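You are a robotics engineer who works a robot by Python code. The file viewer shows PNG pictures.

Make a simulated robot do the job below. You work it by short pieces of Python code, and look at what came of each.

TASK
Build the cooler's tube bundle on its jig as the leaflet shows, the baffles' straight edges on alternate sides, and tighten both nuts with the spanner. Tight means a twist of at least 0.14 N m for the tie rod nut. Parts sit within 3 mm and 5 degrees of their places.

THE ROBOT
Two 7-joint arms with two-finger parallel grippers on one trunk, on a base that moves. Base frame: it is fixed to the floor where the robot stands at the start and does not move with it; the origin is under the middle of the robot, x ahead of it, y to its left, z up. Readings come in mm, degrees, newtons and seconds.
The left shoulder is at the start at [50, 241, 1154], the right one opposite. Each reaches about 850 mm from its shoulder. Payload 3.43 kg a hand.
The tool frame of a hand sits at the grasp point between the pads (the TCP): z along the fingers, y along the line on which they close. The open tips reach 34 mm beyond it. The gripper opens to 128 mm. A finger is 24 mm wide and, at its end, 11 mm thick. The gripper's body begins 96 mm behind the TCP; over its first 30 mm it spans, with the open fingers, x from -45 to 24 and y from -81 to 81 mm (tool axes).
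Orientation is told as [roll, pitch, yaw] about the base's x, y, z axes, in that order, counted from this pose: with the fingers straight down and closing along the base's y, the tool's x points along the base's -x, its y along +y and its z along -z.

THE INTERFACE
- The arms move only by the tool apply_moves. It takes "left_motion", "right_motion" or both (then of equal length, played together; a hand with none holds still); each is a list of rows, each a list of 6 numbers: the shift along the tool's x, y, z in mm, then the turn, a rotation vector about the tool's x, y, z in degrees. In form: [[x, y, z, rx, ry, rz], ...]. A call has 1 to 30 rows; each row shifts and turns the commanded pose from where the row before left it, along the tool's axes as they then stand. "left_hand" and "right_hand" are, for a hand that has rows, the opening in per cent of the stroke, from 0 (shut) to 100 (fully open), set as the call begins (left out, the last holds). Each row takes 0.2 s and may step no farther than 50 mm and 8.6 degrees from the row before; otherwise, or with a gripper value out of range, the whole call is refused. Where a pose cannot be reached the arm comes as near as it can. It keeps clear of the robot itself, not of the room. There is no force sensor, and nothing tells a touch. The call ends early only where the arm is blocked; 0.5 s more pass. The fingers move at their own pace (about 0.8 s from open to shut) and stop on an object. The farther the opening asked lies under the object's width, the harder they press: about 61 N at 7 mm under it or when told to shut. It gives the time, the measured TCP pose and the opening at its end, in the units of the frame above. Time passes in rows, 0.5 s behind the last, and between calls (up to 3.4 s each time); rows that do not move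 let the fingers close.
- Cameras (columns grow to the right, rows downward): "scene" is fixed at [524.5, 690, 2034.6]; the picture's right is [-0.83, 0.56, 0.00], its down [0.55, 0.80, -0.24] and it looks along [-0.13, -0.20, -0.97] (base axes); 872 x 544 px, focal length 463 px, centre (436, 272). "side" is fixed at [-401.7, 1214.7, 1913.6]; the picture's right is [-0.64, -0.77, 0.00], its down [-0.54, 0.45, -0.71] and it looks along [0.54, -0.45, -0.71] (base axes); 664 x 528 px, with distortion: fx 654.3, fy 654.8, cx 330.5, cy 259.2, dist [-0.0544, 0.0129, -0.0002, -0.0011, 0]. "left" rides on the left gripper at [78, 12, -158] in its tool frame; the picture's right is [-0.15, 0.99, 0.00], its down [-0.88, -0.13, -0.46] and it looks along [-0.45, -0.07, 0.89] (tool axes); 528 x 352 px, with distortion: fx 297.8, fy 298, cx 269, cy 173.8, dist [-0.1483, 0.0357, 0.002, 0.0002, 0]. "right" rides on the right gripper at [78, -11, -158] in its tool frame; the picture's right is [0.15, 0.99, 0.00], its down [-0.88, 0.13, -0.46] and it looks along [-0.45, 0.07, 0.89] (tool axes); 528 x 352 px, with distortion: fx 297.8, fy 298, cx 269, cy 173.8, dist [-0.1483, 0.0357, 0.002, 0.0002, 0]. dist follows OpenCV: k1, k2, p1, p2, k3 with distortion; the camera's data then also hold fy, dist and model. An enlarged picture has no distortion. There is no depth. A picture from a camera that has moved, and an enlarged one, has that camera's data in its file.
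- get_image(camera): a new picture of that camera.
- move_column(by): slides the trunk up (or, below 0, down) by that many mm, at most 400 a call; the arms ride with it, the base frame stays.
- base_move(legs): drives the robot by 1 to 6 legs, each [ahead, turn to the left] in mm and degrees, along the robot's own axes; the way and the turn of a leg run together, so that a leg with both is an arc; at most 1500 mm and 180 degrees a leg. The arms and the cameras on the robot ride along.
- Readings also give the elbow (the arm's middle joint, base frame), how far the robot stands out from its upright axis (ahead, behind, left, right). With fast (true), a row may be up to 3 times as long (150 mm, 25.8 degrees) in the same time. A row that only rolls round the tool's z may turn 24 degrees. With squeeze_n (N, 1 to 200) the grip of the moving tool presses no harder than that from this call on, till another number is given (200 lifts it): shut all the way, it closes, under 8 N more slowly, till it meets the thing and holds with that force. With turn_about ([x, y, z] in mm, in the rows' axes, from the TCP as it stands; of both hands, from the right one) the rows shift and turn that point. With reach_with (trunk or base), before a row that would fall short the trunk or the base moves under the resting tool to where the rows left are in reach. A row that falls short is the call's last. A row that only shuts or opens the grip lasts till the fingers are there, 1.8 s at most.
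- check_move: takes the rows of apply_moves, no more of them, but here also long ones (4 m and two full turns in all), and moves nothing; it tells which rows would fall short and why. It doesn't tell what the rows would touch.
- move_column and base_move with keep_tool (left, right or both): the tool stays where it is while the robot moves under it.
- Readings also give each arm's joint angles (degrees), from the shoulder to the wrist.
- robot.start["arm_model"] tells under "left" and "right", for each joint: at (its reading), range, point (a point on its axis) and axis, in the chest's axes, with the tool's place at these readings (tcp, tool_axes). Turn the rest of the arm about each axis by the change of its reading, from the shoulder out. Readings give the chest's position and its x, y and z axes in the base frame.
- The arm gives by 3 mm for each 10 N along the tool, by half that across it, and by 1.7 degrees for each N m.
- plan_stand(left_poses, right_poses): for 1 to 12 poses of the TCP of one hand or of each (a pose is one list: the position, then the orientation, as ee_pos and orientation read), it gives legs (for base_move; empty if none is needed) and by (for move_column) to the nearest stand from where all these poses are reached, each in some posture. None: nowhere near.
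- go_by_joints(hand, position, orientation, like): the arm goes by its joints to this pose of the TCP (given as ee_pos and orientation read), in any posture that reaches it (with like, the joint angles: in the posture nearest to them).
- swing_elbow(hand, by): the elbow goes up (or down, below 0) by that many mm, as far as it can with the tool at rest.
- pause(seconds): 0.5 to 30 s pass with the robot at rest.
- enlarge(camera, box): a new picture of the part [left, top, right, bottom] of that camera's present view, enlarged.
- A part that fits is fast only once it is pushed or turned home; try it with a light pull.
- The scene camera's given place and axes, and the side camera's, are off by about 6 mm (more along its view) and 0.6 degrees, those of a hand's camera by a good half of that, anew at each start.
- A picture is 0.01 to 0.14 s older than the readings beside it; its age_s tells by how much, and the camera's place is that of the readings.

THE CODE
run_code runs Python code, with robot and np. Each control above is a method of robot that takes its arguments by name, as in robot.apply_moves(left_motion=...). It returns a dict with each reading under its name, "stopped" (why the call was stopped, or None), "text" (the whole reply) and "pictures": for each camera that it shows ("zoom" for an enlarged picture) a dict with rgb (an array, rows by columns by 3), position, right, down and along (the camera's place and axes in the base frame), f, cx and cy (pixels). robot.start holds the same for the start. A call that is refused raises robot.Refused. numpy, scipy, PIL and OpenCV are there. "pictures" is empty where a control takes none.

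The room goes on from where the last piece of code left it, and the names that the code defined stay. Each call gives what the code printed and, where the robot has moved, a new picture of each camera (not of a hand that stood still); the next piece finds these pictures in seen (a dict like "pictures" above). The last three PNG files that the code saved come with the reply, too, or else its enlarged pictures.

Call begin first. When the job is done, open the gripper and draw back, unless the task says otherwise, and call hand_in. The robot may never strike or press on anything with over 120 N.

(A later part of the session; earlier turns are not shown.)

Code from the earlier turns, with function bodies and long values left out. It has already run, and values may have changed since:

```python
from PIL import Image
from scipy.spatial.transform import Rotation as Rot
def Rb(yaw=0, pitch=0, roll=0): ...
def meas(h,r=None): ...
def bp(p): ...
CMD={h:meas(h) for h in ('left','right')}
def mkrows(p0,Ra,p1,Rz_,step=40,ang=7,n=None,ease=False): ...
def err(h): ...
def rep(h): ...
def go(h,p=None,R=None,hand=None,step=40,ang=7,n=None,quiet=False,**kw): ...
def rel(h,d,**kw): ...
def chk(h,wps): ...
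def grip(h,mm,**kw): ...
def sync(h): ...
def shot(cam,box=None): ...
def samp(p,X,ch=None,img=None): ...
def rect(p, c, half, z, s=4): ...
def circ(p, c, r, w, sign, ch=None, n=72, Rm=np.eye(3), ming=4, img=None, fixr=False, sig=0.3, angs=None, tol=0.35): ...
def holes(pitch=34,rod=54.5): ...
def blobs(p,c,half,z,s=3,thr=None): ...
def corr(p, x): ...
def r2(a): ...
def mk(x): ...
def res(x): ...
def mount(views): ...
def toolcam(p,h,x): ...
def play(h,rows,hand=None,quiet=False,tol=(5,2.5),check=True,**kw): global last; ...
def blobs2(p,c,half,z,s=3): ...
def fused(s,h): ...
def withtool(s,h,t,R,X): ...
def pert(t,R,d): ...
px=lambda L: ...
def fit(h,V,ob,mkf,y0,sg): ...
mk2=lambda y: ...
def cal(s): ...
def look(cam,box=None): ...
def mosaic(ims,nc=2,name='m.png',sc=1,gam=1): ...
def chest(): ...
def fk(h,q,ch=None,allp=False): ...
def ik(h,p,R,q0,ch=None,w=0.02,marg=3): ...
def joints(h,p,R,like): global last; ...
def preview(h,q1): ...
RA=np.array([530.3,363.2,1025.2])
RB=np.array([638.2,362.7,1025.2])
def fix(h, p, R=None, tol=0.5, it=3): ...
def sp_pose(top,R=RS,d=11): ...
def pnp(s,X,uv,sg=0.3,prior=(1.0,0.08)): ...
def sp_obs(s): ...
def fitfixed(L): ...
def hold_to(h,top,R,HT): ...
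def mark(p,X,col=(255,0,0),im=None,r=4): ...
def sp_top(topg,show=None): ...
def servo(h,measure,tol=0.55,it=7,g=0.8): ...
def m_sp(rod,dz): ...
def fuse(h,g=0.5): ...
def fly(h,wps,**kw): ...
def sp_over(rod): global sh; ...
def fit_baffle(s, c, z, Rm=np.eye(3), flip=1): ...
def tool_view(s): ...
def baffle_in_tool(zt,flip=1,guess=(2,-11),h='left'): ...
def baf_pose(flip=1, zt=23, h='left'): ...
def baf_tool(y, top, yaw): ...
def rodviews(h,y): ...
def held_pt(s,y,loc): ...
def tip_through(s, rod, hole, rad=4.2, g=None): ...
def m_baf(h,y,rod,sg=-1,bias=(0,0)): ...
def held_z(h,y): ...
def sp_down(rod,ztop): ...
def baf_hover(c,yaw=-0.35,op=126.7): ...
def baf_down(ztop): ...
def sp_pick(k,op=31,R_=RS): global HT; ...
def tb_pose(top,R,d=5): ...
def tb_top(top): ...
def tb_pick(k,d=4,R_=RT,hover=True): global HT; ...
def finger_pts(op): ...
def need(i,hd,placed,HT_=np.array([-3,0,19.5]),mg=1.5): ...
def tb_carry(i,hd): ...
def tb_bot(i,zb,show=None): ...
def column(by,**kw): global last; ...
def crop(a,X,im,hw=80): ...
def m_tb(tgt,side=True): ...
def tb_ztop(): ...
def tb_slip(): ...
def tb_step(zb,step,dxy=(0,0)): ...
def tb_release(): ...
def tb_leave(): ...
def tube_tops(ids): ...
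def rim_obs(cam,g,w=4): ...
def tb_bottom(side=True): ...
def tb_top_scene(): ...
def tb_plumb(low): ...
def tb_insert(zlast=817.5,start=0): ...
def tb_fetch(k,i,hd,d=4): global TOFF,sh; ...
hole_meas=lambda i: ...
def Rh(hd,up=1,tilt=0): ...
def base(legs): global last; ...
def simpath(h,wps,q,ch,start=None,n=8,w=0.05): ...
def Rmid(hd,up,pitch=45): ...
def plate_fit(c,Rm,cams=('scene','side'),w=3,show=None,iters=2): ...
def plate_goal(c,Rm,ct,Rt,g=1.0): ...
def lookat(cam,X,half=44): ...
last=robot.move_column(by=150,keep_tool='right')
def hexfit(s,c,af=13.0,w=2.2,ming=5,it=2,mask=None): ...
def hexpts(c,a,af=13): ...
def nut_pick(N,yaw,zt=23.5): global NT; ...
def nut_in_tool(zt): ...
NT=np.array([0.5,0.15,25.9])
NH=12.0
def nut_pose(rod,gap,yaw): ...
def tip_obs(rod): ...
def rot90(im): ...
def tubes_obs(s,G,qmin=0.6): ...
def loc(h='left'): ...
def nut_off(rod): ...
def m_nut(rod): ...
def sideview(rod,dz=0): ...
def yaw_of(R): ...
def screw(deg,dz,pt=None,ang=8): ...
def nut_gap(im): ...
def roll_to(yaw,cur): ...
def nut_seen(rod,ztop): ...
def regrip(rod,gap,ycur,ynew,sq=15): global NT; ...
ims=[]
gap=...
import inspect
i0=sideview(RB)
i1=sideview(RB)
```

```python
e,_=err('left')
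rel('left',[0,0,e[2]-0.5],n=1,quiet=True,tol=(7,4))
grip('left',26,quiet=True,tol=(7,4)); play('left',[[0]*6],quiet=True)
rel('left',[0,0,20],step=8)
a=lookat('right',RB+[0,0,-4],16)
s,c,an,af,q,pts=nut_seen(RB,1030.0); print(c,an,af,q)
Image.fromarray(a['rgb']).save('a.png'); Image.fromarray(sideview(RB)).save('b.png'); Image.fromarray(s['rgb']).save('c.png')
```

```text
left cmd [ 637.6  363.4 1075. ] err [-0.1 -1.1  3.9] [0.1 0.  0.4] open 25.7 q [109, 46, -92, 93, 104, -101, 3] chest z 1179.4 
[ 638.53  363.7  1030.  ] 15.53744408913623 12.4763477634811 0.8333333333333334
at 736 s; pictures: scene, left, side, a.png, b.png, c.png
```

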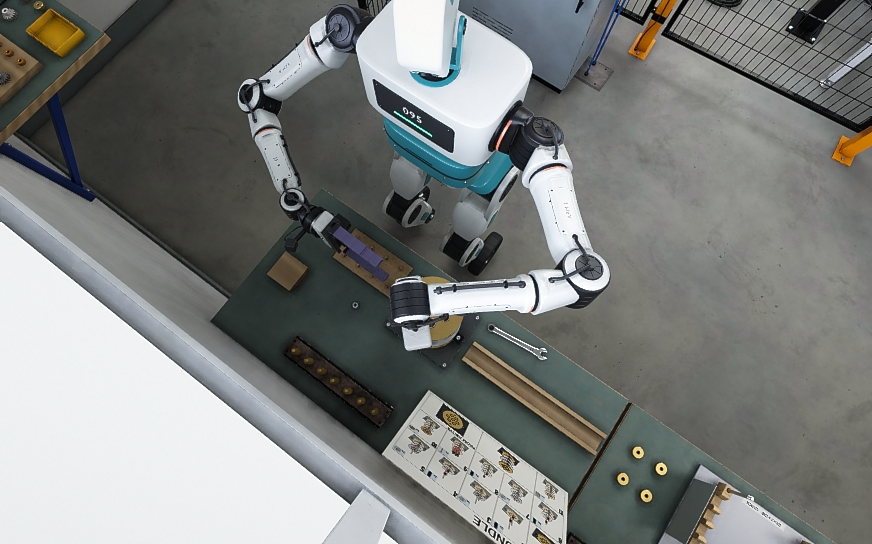

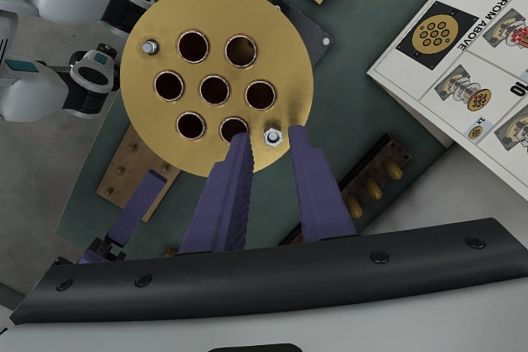

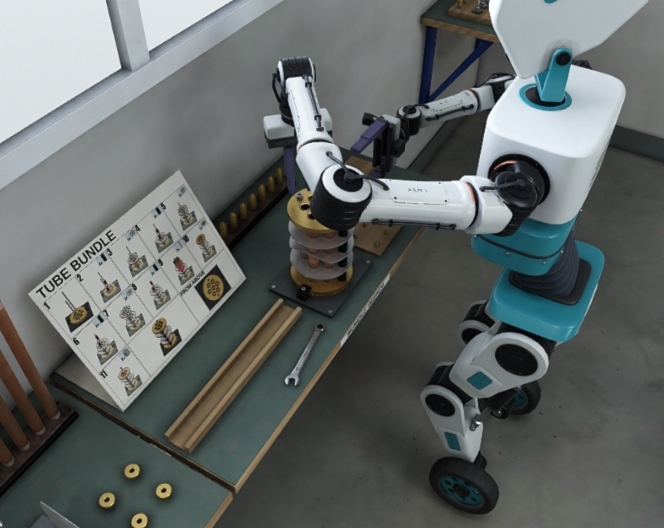

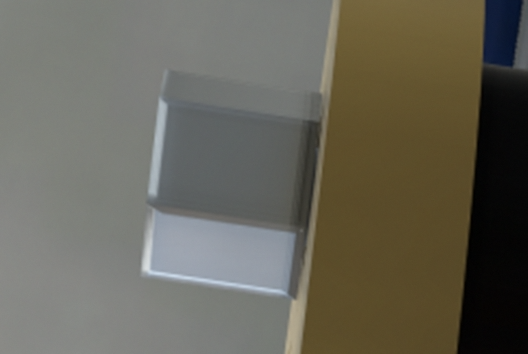

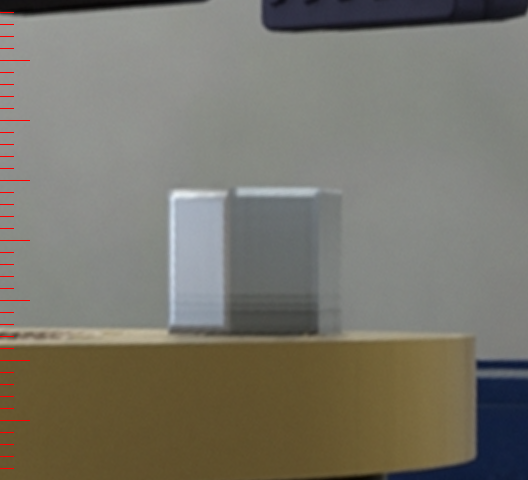

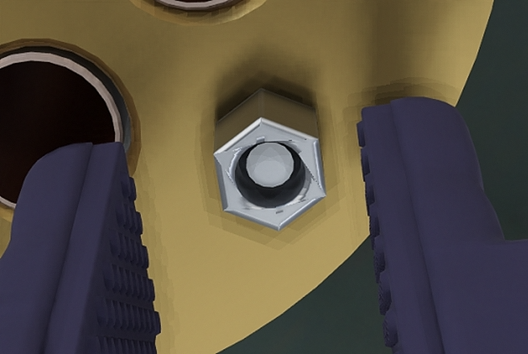

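```python
rel('left',[0,0,40],step=15,tol=(7,3))
ROBS=(CMD['right'][0].copy(),CMD['right'][1].copy())
print(ROBS)
chk('right',[([520,-10,1008],Rh(60,-1))]) if False else None
```

```text
left cmd [ 637.6  363.4 1115. ] err [ 0.5 -1.2  3.5] [0.1 0.  0.4] open 25.7 q [113, 44, -91, 89, 106, -105, 2] chest z 1179.8 
(array([ 579.48,  188.22, 1008.  ]), array([[ 1.  , -0.01,  0.04],
       [-0.04,  0.  ,  1.  ],
       [-0.01, -1.  , -0.  ]]))
at 737 s; pictures: scene, left, side
```

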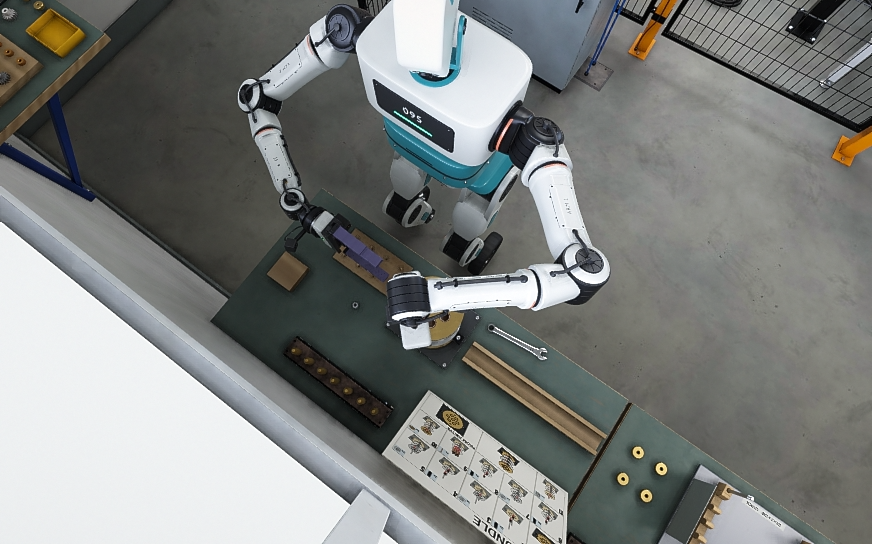

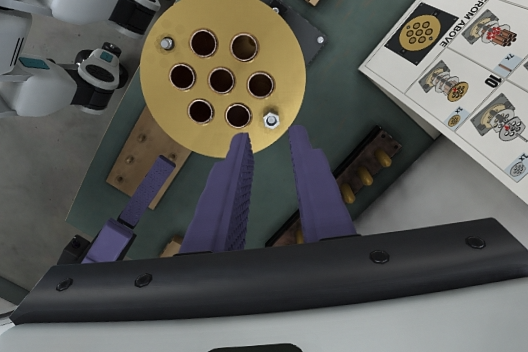

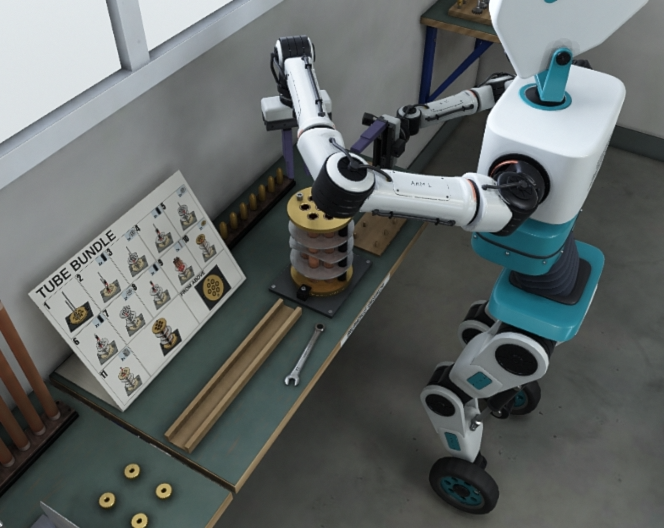

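```python
fuse('left'); print(CMD['left'][0], meas('left')[0], loc()[0][0])
chk('right',[([560,60,1020],Rh(80,-1)),([520,-40,1030],Rh(65,-1))])
chk('left',[([669,167,1110],Rb(-45)),([669,167,900],None),([669,167,838],None)])
print(last['left_elbow'] if 'left_elbow' in last else [k for k in last])
```

```text
[ 637.87  362.76 1116.75] [ 638.13  362.16 1118.5 ] [ 638.13  360.91 1118.31]
every row is in reach
every row is in reach
[208.4, 673.3, 1271.2]
at 737 s; pictures: scene, side, 1910_zoom.png
```

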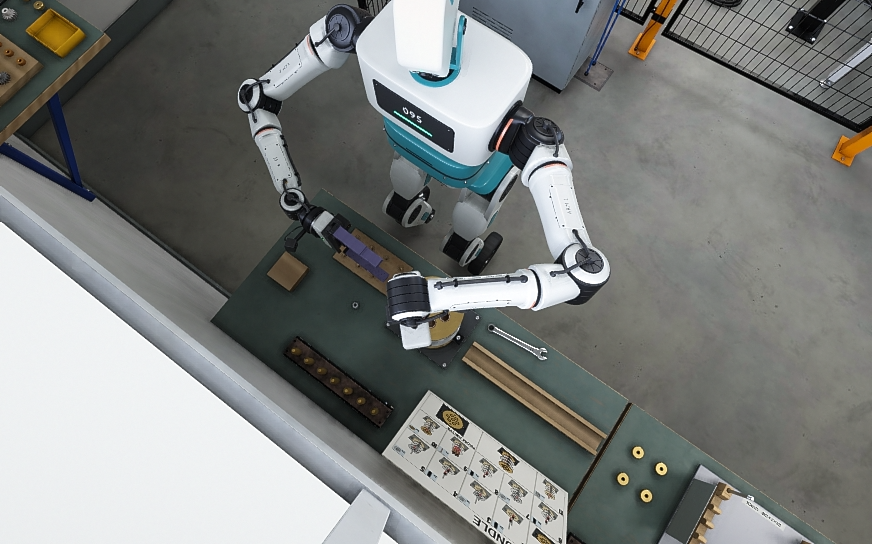

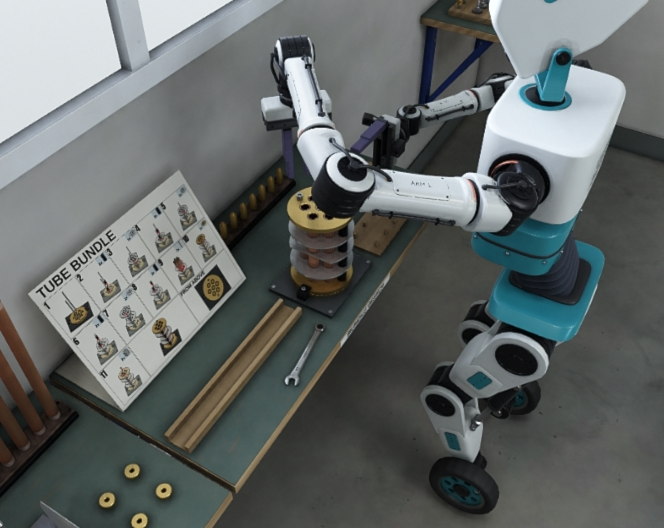

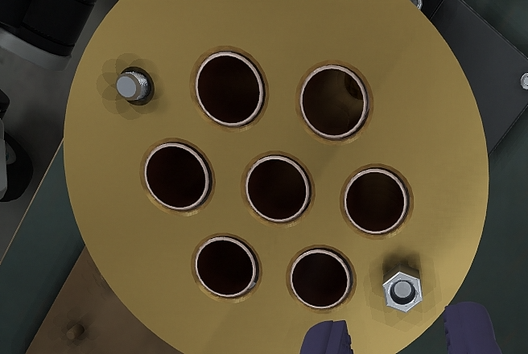

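```python
fly('right',[([560,60,1020],Rh(80,-1)),([520,-40,1030],Rh(65,-1))])
sync('left')
fly('left',[([669,167,1110],Rb(-20))])
q=np.array(last['left_joint angles'])
q2=simpath('left',[([669,167,950],Rb(-20)),([669,167,838],Rb(-20))],q,chest())
t,R,pp=fk('left',q2,chest(),True); print(np.round(pp))
```

```text
right cmd [ 520.  -40. 1030.] err [ 0.7 -0.1  3.2] [-0.2 -0.6 -0.1] open 128.1 q [-10, 88, -24, 131, 24, 30, -54] chest z 1182.9 
left cmd [ 669.  167. 1110.] err [ 1.2  2.9 -0.2] [ 0.3  0.1 -0. ] open 25.7 q [112, 13, -93, 69, 109, -99, 37] chest z 1179.2 
   [669. 167. 950.] err 0.0 margin 18 min j6 83 [98, 16, -101, 78, 99, -83, 42] elbow [ 511.  421. 1218.]
   [669. 167. 838.] err 0.0 margin 33 min j6 73 [88, 14, -106, 75, 92, -73, 42] elbow [ 515.  410. 1161.]
[[ 209.  294. 1179.]
 [ 210.  358. 1179.]
 [ 300.  379. 1175.]
 [ 515.  410. 1161.]
 [ 576.  339. 1134.]
 [ 669.  167. 1074.]
 [ 669.  167. 1019.]]
at 741 s; pictures: scene, right, left, side
```

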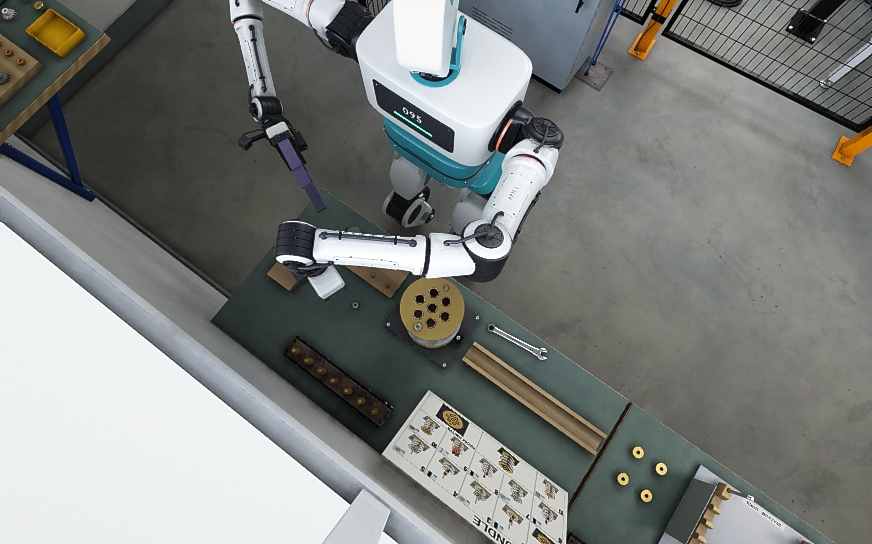

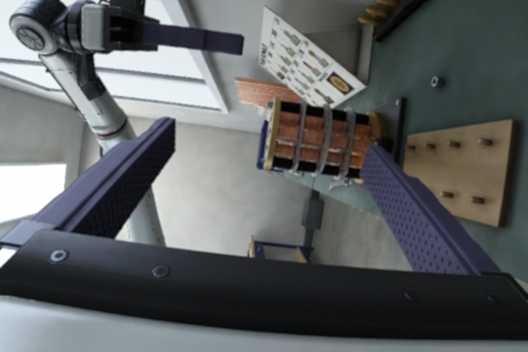

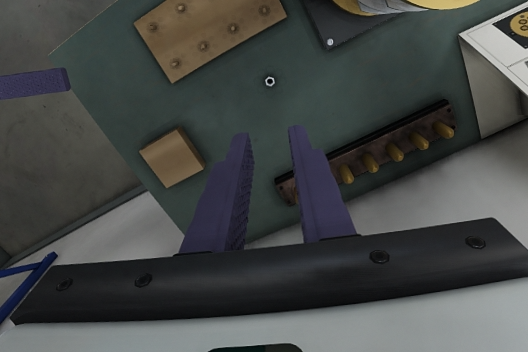

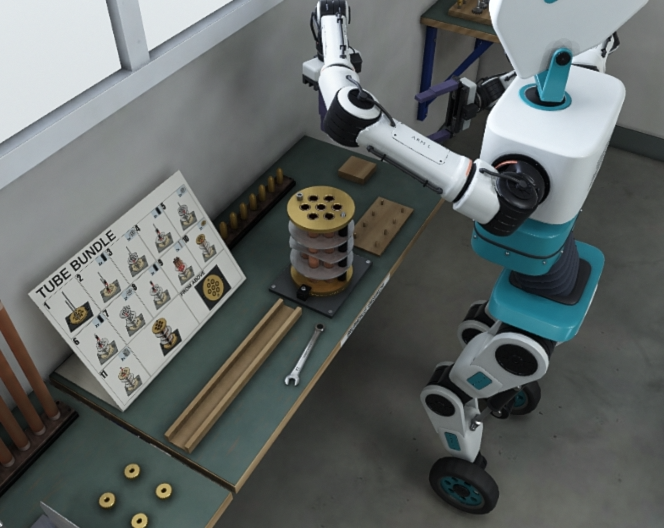

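```python
fly('left',[([669,167,900],Rb(-20))],step=30)
t,R,pp=fk('left',np.array(last['left_joint angles']),chest(),True); print(np.round(pp))
N=np.array([669,167,812.])
s=lookat('left',N,44); c,an,af,q,pts=hexfit(s,N,w=3.5); print(c,an,af,q)
Image.fromarray(mark(s,pts,(255,0,0),r=0)).save('a.png') if isinstance(mark(s,pts,(255,0,0),r=0),np.ndarray) else mark(s,pts,(255,0,0),r=0).save('a.png')
```

```text
left cmd [669. 167. 900.] err [-0.6 -4.4  0.8] [-0.  -0.1 -0.1] open 25.7 q [93, 14, -103, 77, 96, -79, 42] chest z 1181.4 
[[ 208.  293. 1181.]
 [ 209.  357. 1181.]
 [ 299.  380. 1186.]
 [ 514.  413. 1194.]
 [ 575.  339. 1177.]
 [ 668.  161. 1137.]
 [ 668.  161. 1082.]]
[669.48 168.53 812.  ] -15.213259697083343 12.962485776277472 1.0
at 744 s; pictures: scene, left, side, a.png
```

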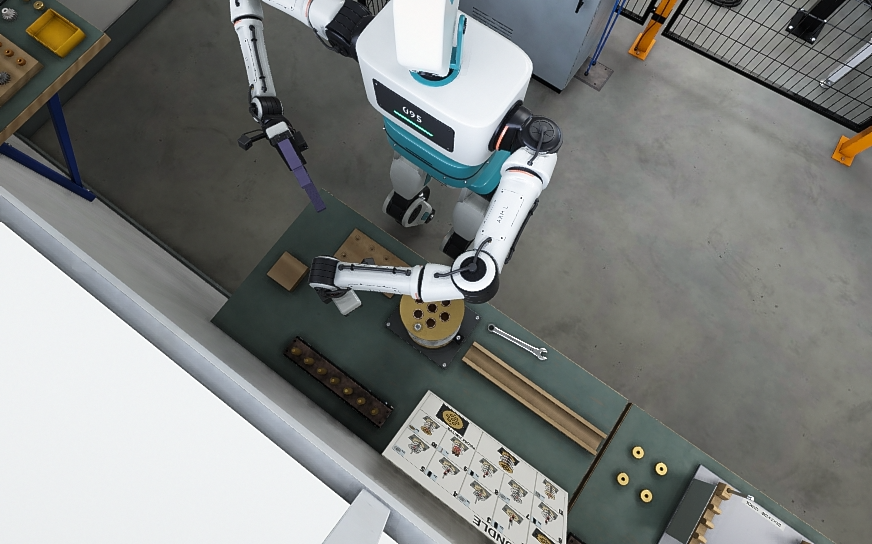

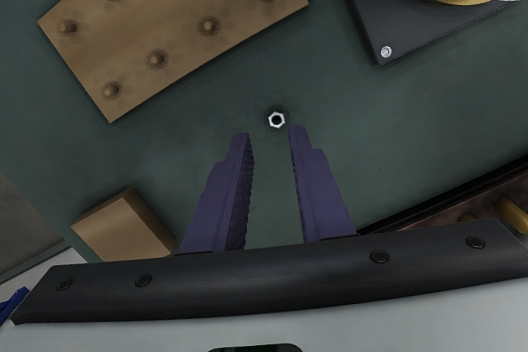

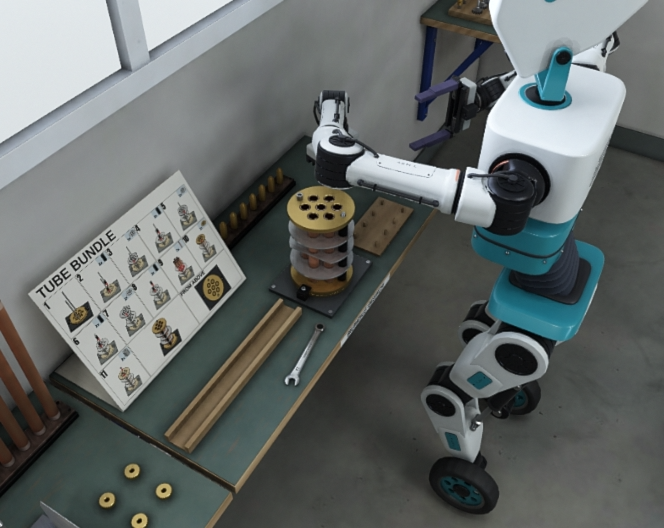

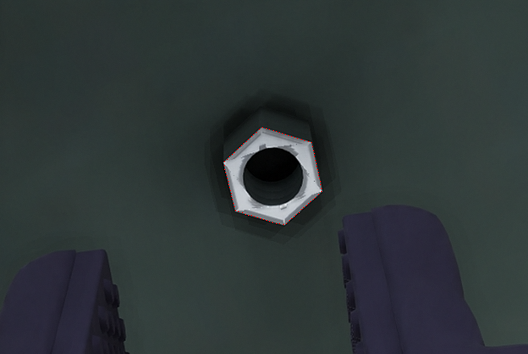

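```python
N=c.copy()
s=nut_pick(N,an,zt=26)
rep('left')
Image.fromarray(s['rgb']).save('a.png')
```

```text
[670.85 168.35 812.  ] -15.0 13.0 1.0 dz 45.1  servo 0 [ 2.43 -0.12]
    [669.81 168.56 812.  ] -15.2 13.01 1.0 dz 46.0  servo 1 [1.13 0.09]
    [669.1 167.5 812. ] -15.2 12.97 1.0 dz 45.6  servo 2 [ 0.16 -0.66]
    [670.38 168.96 812.  ] -15.2 13.0 1.0 dz 25.2  servo 0 [ 0.46 -0.49]
    [670.25 168.66 812.  ] -15.1 12.93 1.0 dz 24.1  servo 1 [-0.97 -0.95]
    [669.8  168.62 812.  ] -15.0 12.98 1.0 dz 24.4  servo 2 [ 0.05 -0.48]
left cmd [671.9 167.4 836.4] err [-2.   1.6  0. ] [0.  0.1 0.3] open 25.7 q [87, 14, -106, 74, 92, -73, 46] chest z 1180.1
at 748 s; pictures: scene, left, side, a.png
```

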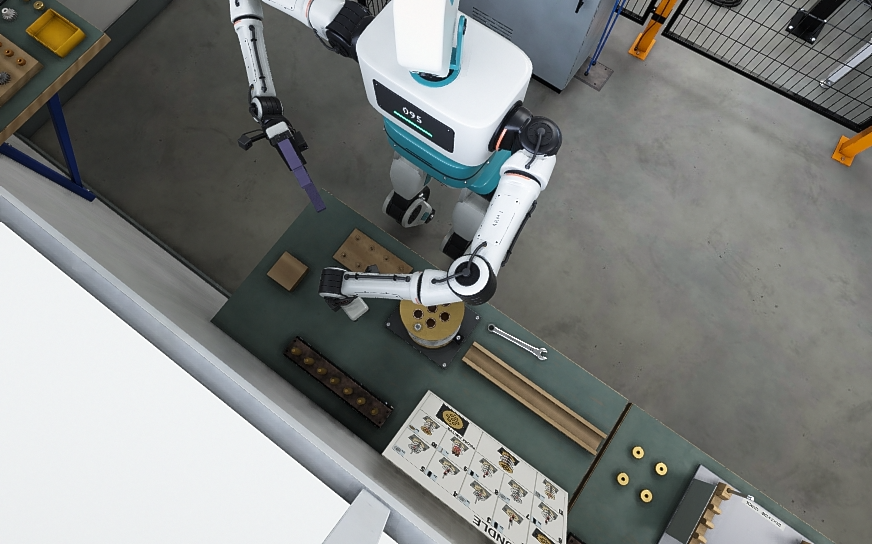

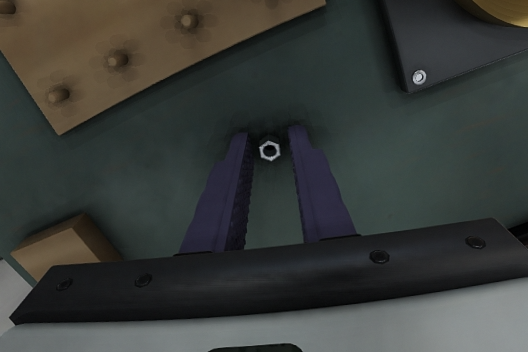

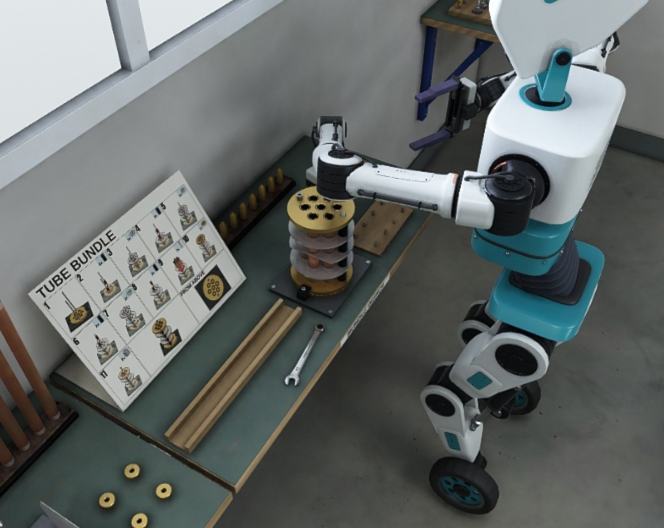

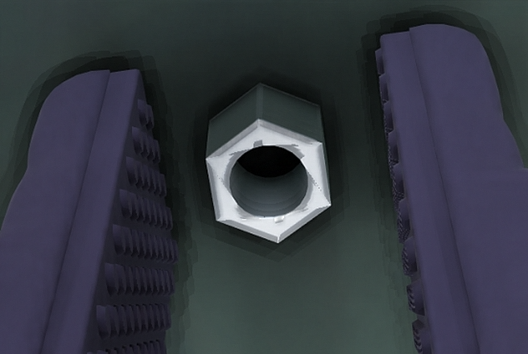

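```python
rel('left',[0,0,1.4],n=1,quiet=True)
s=lookat('left',N,44); c,an,af,q,_=hexfit(s,N,w=3.5); t,Rm=s['T']; print(c-t,an)
zt=t[2]-c[2]
grip('left',0,squeeze_n=25); play('left',[[0]*6])
rel('left',[0,0,40],step=10)
cN,anN,afN,qN,im=nut_in_tool(zt); print(zt,cN,anN,afN,qN)
(Image.fromarray(im) if isinstance(im,np.ndarray) else im).save('a.png')
```

```text
[ -0.1    0.33 -25.7 ] -15.175114056009988
left cmd [671.9 167.4 837.8] err [-1.5  0.8  0.2] [0.  0.1 0.2] open 12.3 q [88, 14, -106, 74, 92, -73, 46] chest z 1180.1 
left cmd [671.9 167.4 837.8] err [-1.5  0.8  0.2] [0.  0.1 0.2] open 12.3 q [88, 14, -106, 74, 92, -73, 46] chest z 1180.1 
left cmd [671.9 167.4 877.8] err [-1.8  2.1  1.5] [0.  0.1 0.2] open 12.3 q [91, 15, -104, 77, 94, -77, 47] chest z 1180.1 
25.698316398722113 [ -0.6    0.27 -25.7 ] -0.047552245951838046 12.271130476798417 0.7444444444444445
at 752 s; pictures: scene, left, side, a.png
```

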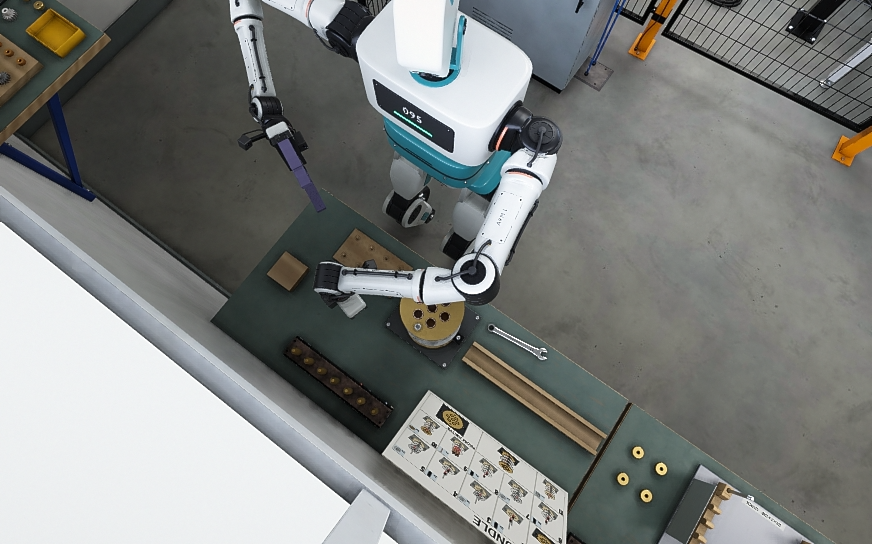

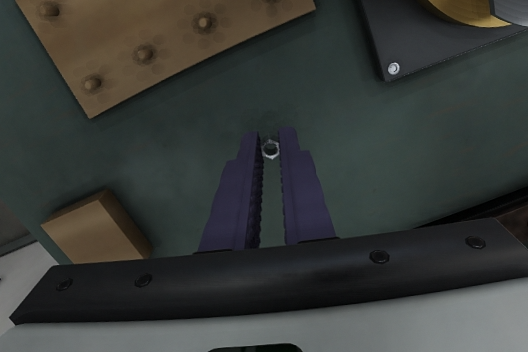

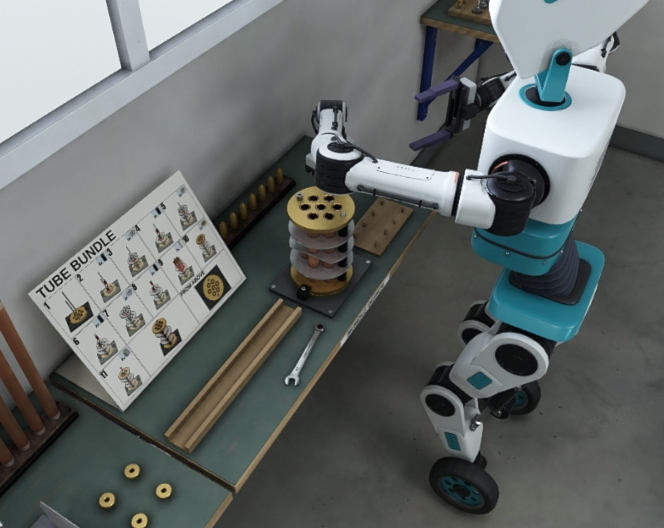

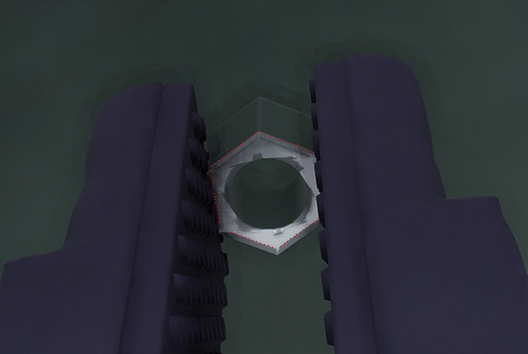

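```python
NT=np.array([0.45,0.2,25.7])
p,R=nut_pose(RA,24,80)
fly('left',[([671,168,1120],None),([p[0],p[1],1120],Rb(30)),([p[0],p[1],1120],R)])
fly('right',[([560,60,1020],Rh(80,-1)),ROBS])
go('left',p,R,step=12); fuse('left')
print(nut_off(RA))
Image.fromarray(sideview(RA)).save('a.png')
```

```text
left cmd [ 530.6  363.6 1120. ] err [-0.3  0.7 -1. ] [-0.4  0.1 -0.1] open 12.3 q [128, 57, -101, 114, 118, -100, 138] chest z 1180.5 
right cmd [ 579.5  188.2 1008. ] err [ 0.1  0.5 -2.3] [ 0.2 -0.3  0.1] open 128.1 q [48, 37, -68, 103, -35, 29, 2] chest z 1180.5 
left cmd [ 530.6  363.6 1086.9] err [-3.5 -0.9  1.2] [-0.3  0.2  0.2] open 12.3 q [125, 58, -102, 118, 114, -97, 140] chest z 1180.5 
[-2.29 -0.16 24.11]
at 760 s; pictures: scene, right, left, side, a.png
```

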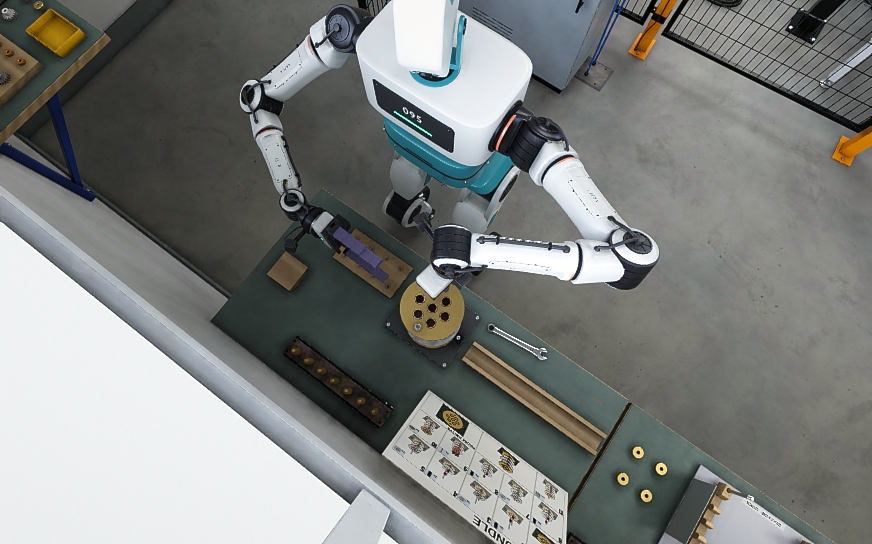

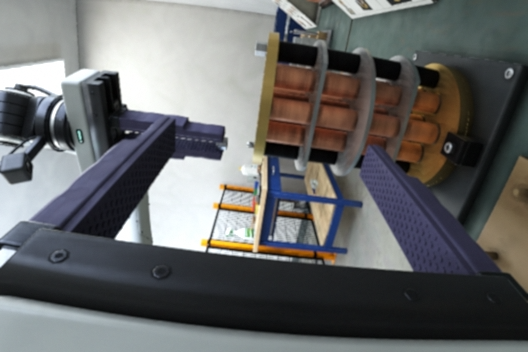

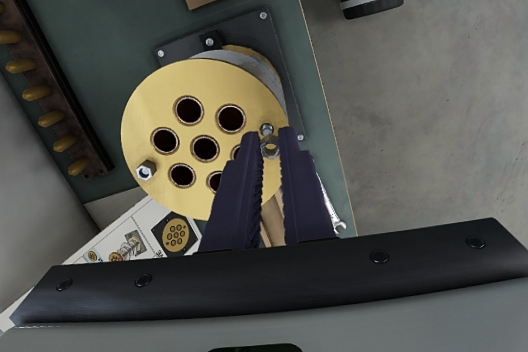

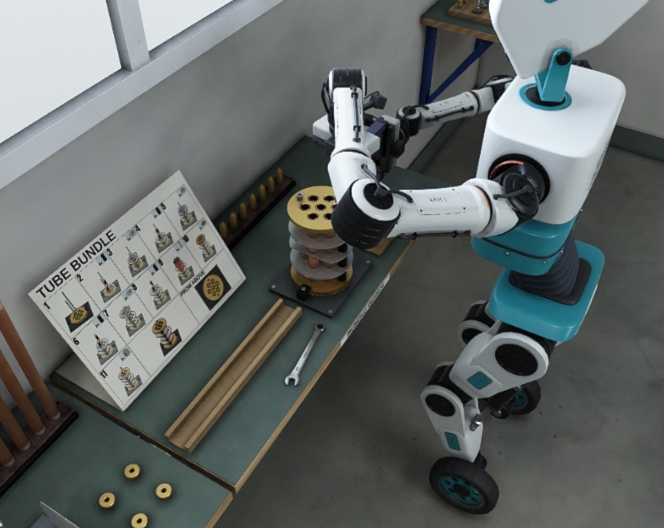

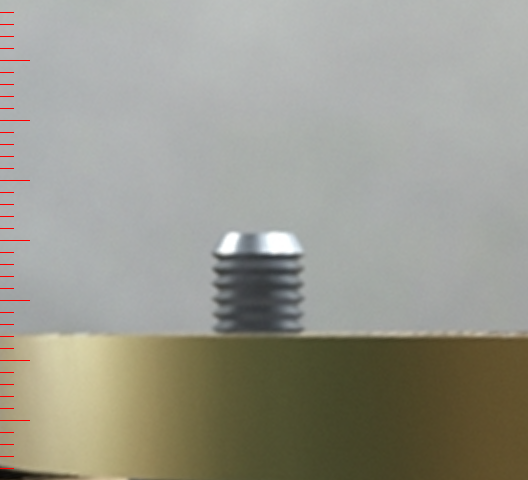

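```python
servo('left',m_nut(RA),tol=0.8,it=4)
(t,R),q=loc()
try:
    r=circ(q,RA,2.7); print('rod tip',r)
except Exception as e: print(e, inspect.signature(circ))
d=nut_off(RA); rel('left',[0,0,2.5-d[2]],step=6)
servo('left',m_nut(RA),tol=0.45,it=7)
Image.fromarray(sideview(RA)).save('a.png'); Image.fromarray(look('left',[226,118,314,176])['rgb']).save('b.png')
```

```text
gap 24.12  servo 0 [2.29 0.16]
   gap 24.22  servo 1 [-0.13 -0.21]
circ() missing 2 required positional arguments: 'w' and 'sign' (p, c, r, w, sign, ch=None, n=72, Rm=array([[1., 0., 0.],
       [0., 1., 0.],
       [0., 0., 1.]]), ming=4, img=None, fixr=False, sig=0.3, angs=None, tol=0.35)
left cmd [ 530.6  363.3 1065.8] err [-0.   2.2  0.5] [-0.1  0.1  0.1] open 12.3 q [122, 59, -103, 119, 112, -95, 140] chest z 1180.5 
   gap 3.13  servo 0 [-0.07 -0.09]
at 762 s; pictures: scene, left, side, a.png, b.png
```

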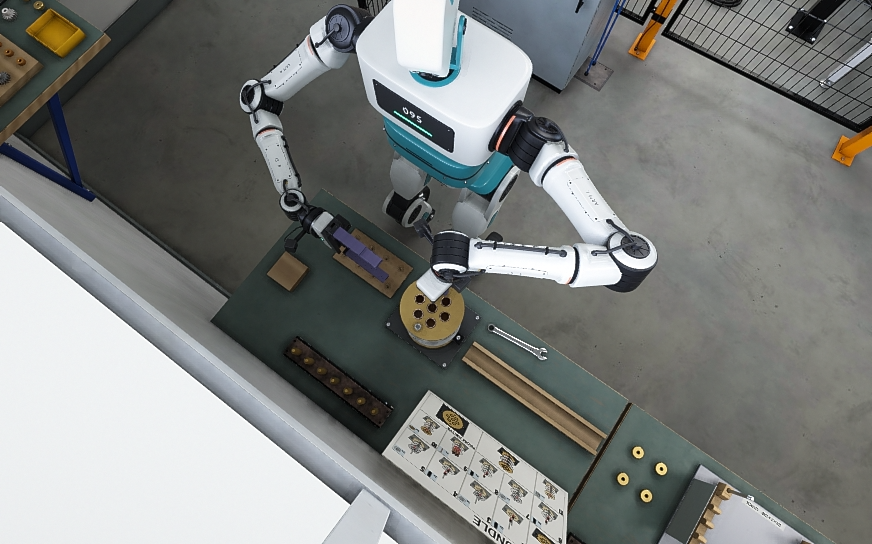

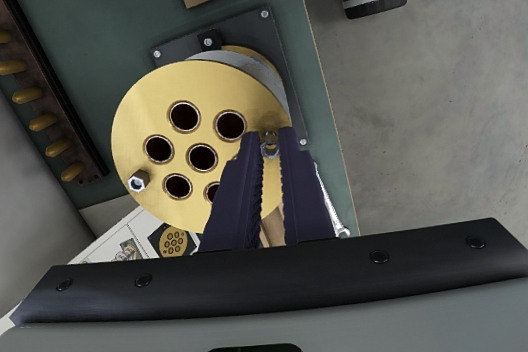

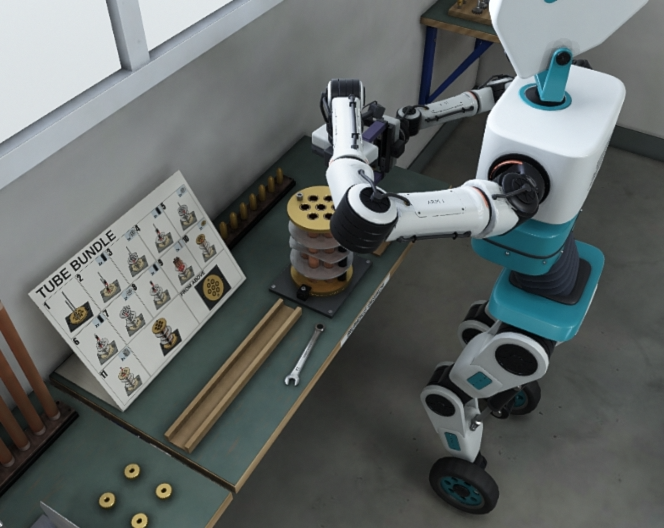

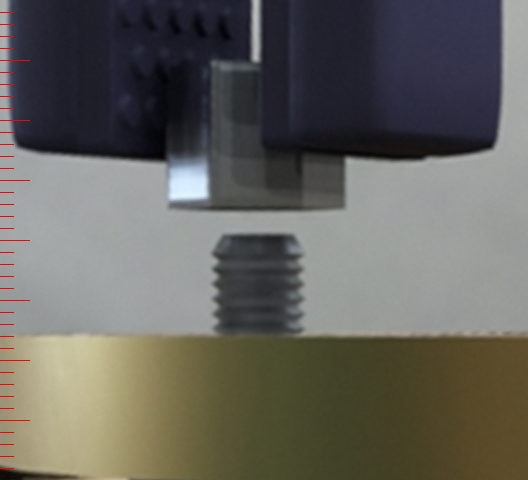

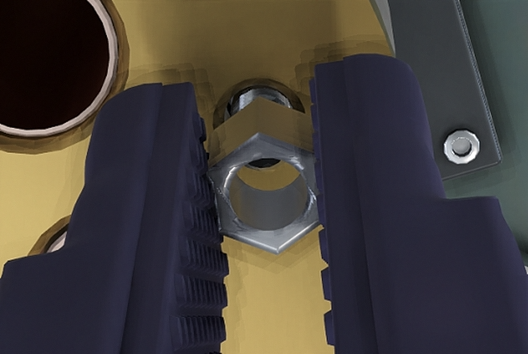

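```python
rel('left',[0,0,-3.6],n=2,tol=(7,4)); i0=sideview(RA)
rel('left',[0,0,-3.6],n=2,tol=(7,4)); i1=sideview(RA)
print(nut_off(RA))
Image.fromarray(np.hstack([i0,i1])).save('a.png')
```

```text
left cmd [ 530.6  363.3 1062.2] err [-0.3  0.1 -0.5] [-0.1  0.1  0.1] open 12.3 q [122, 59, -104, 119, 111, -94, 140] chest z 1180.5 
left cmd [ 530.6  363.3 1058.6] err [ 0.2 -0.1  2.2] [-0.2 -0.   0.1] open 12.3 q [122, 59, -104, 119, 111, -94, 140] chest z 1179.4 
[ 0.5  -0.69 -2.67]
at 764 s; pictures: scene, left, side, a.png
```

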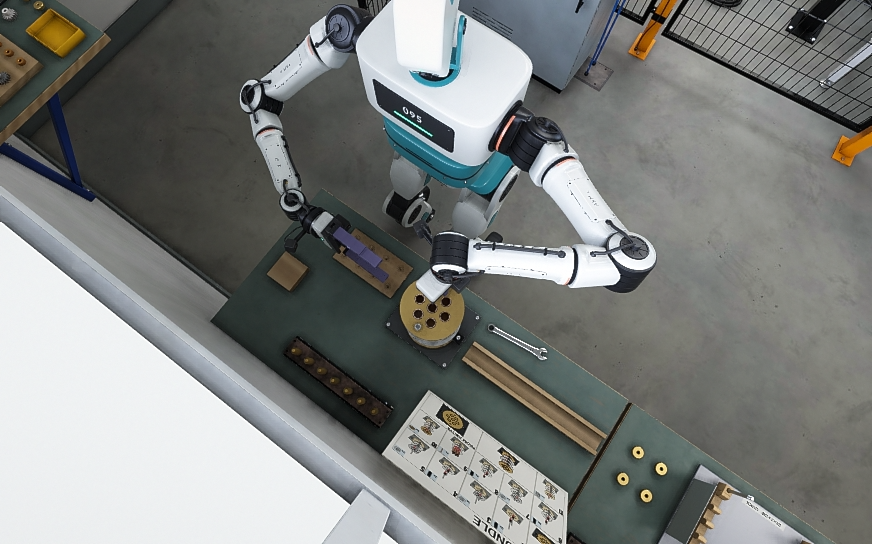

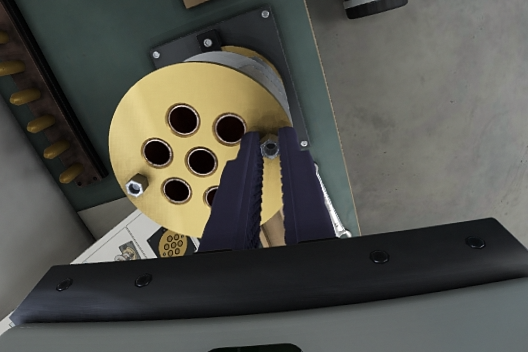

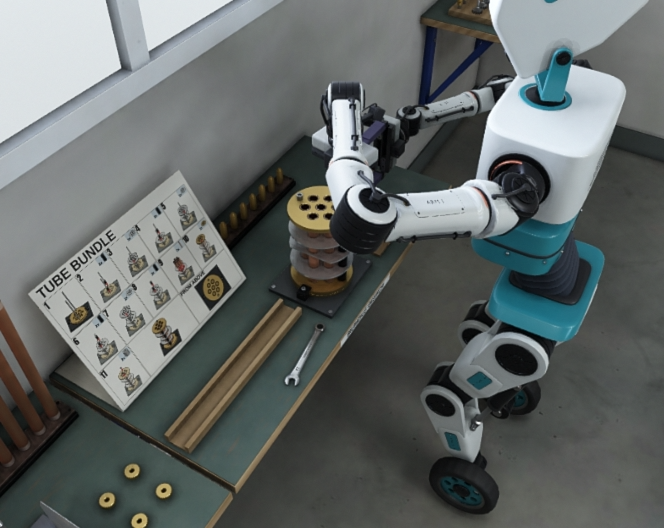

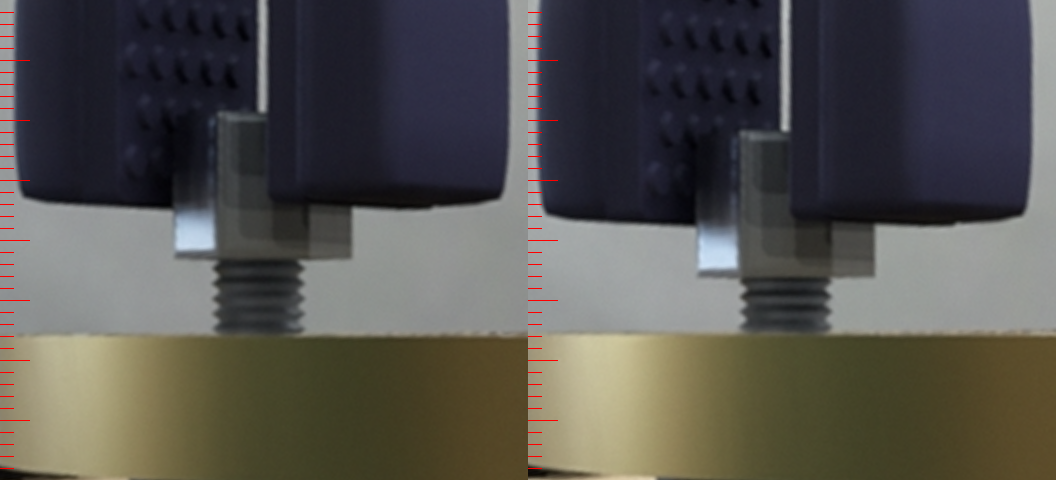

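```python
screw(-120,-0.42); i0=sideview(RA)
screw(-150,-0.52); i1=sideview(RA)
print(nut_off(RA))
Image.fromarray(np.hstack([i0,i1])).save('a.png')
```

```text
left cmd [ 530.6  362.3 1058.2] err [0.1 1.3 1.6] [-0.1  0.1  0.1] open 12.3 q [114, 60, -94, 119, 108, -98, 21] chest z 1179.7 
left cmd [ 529.9  363.1 1057.6] err [-0.3  0.4  2.9] [ 0.1 -0.4  0.1] open 12.3 q [106, 60, -85, 120, 106, -102, -127] chest z 1178.1 
[ 0.76 -0.54 -3.83]
at 771 s; pictures: scene, left, side, a.png
```

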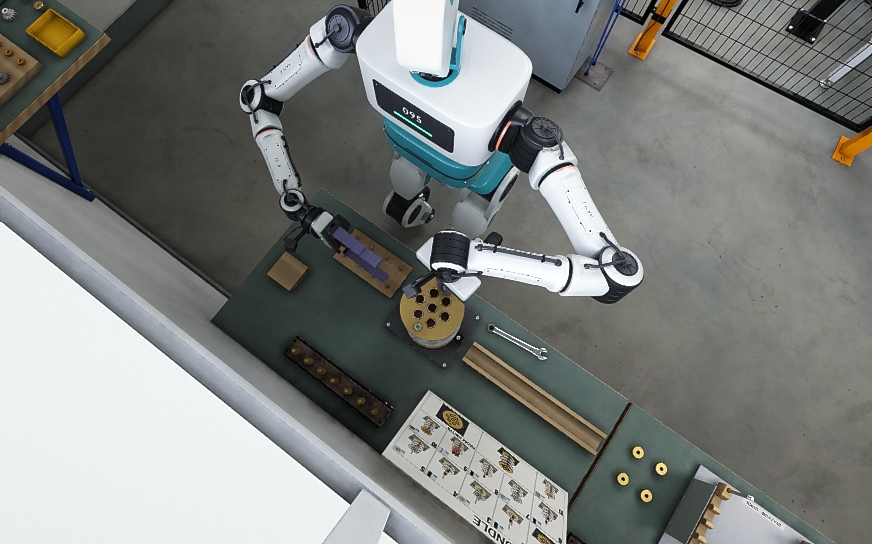

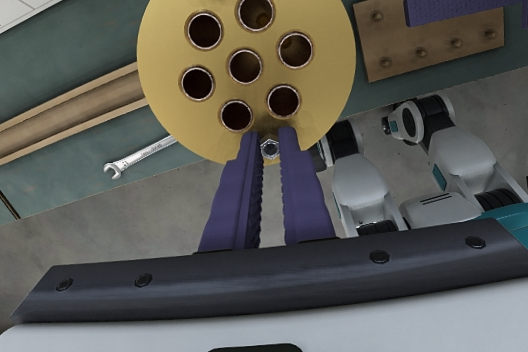

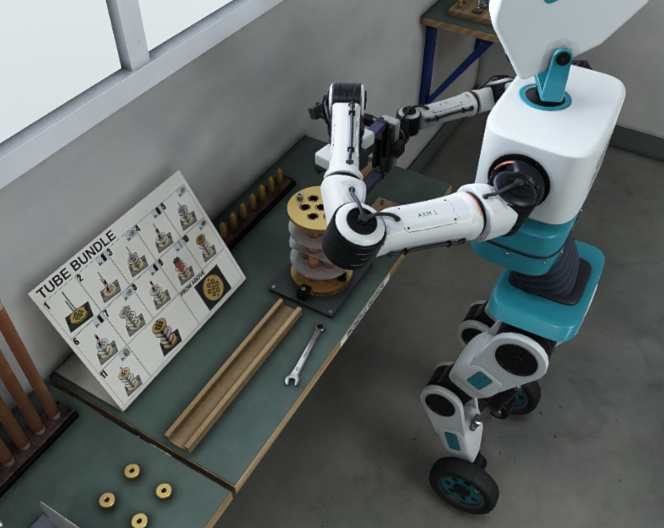

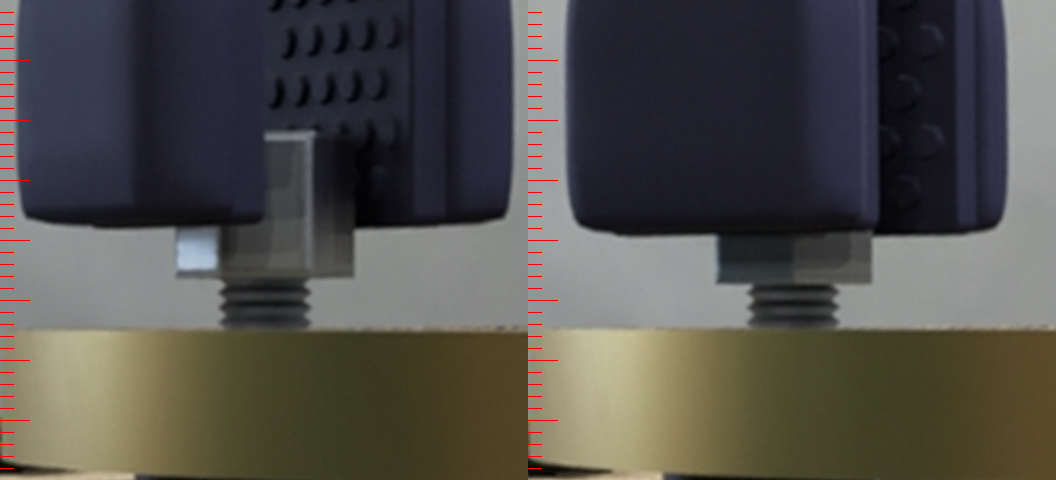

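```python
RA2=RA+[0.6,-0.2,0]
gap=3.75
screw(-20,-0.07); gap-=1.25*20/360
ims=[]
for k in range(2):
    regrip(RA2,gap,-210,90)
    screw(-300,-1.04); gap-=1.25*300/360
    ims.append(sideview(RA)); print('gap',gap)
Image.fromarray(np.hstack(ims)).save('a.png')
```

```text
left cmd [ 530.   363.2 1057.6] err [-0.5  0.4  2.8] [ 0.  -0.4 -0.1] open 12.3 q [105, 60, -84, 120, 106, -102, -147] chest z 1177.8 
regrip d [ 0.8 -0.5  0.5] open 12.5
left cmd [ 529.9  360.3 1057.8] err [0.5 2.3 1.7] [0.2 0.  0.4] open 12.5 q [103, 59, -82, 120, 105, -103, -146] chest z 1183.9 
gap 2.6388888888888884
regrip d [-0.3 -0.2 -0.7] open 12.5
left cmd [ 529.6  362.  1054.9] err [-0.2  1.3  2.5] [ 0.2 -0.1  0.5] open 12.5 q [104, 59, -84, 120, 106, -102, -146] chest z 1180.4 
gap 1.5972222222222217
at 804 s; pictures: scene, left, side, a.png
```

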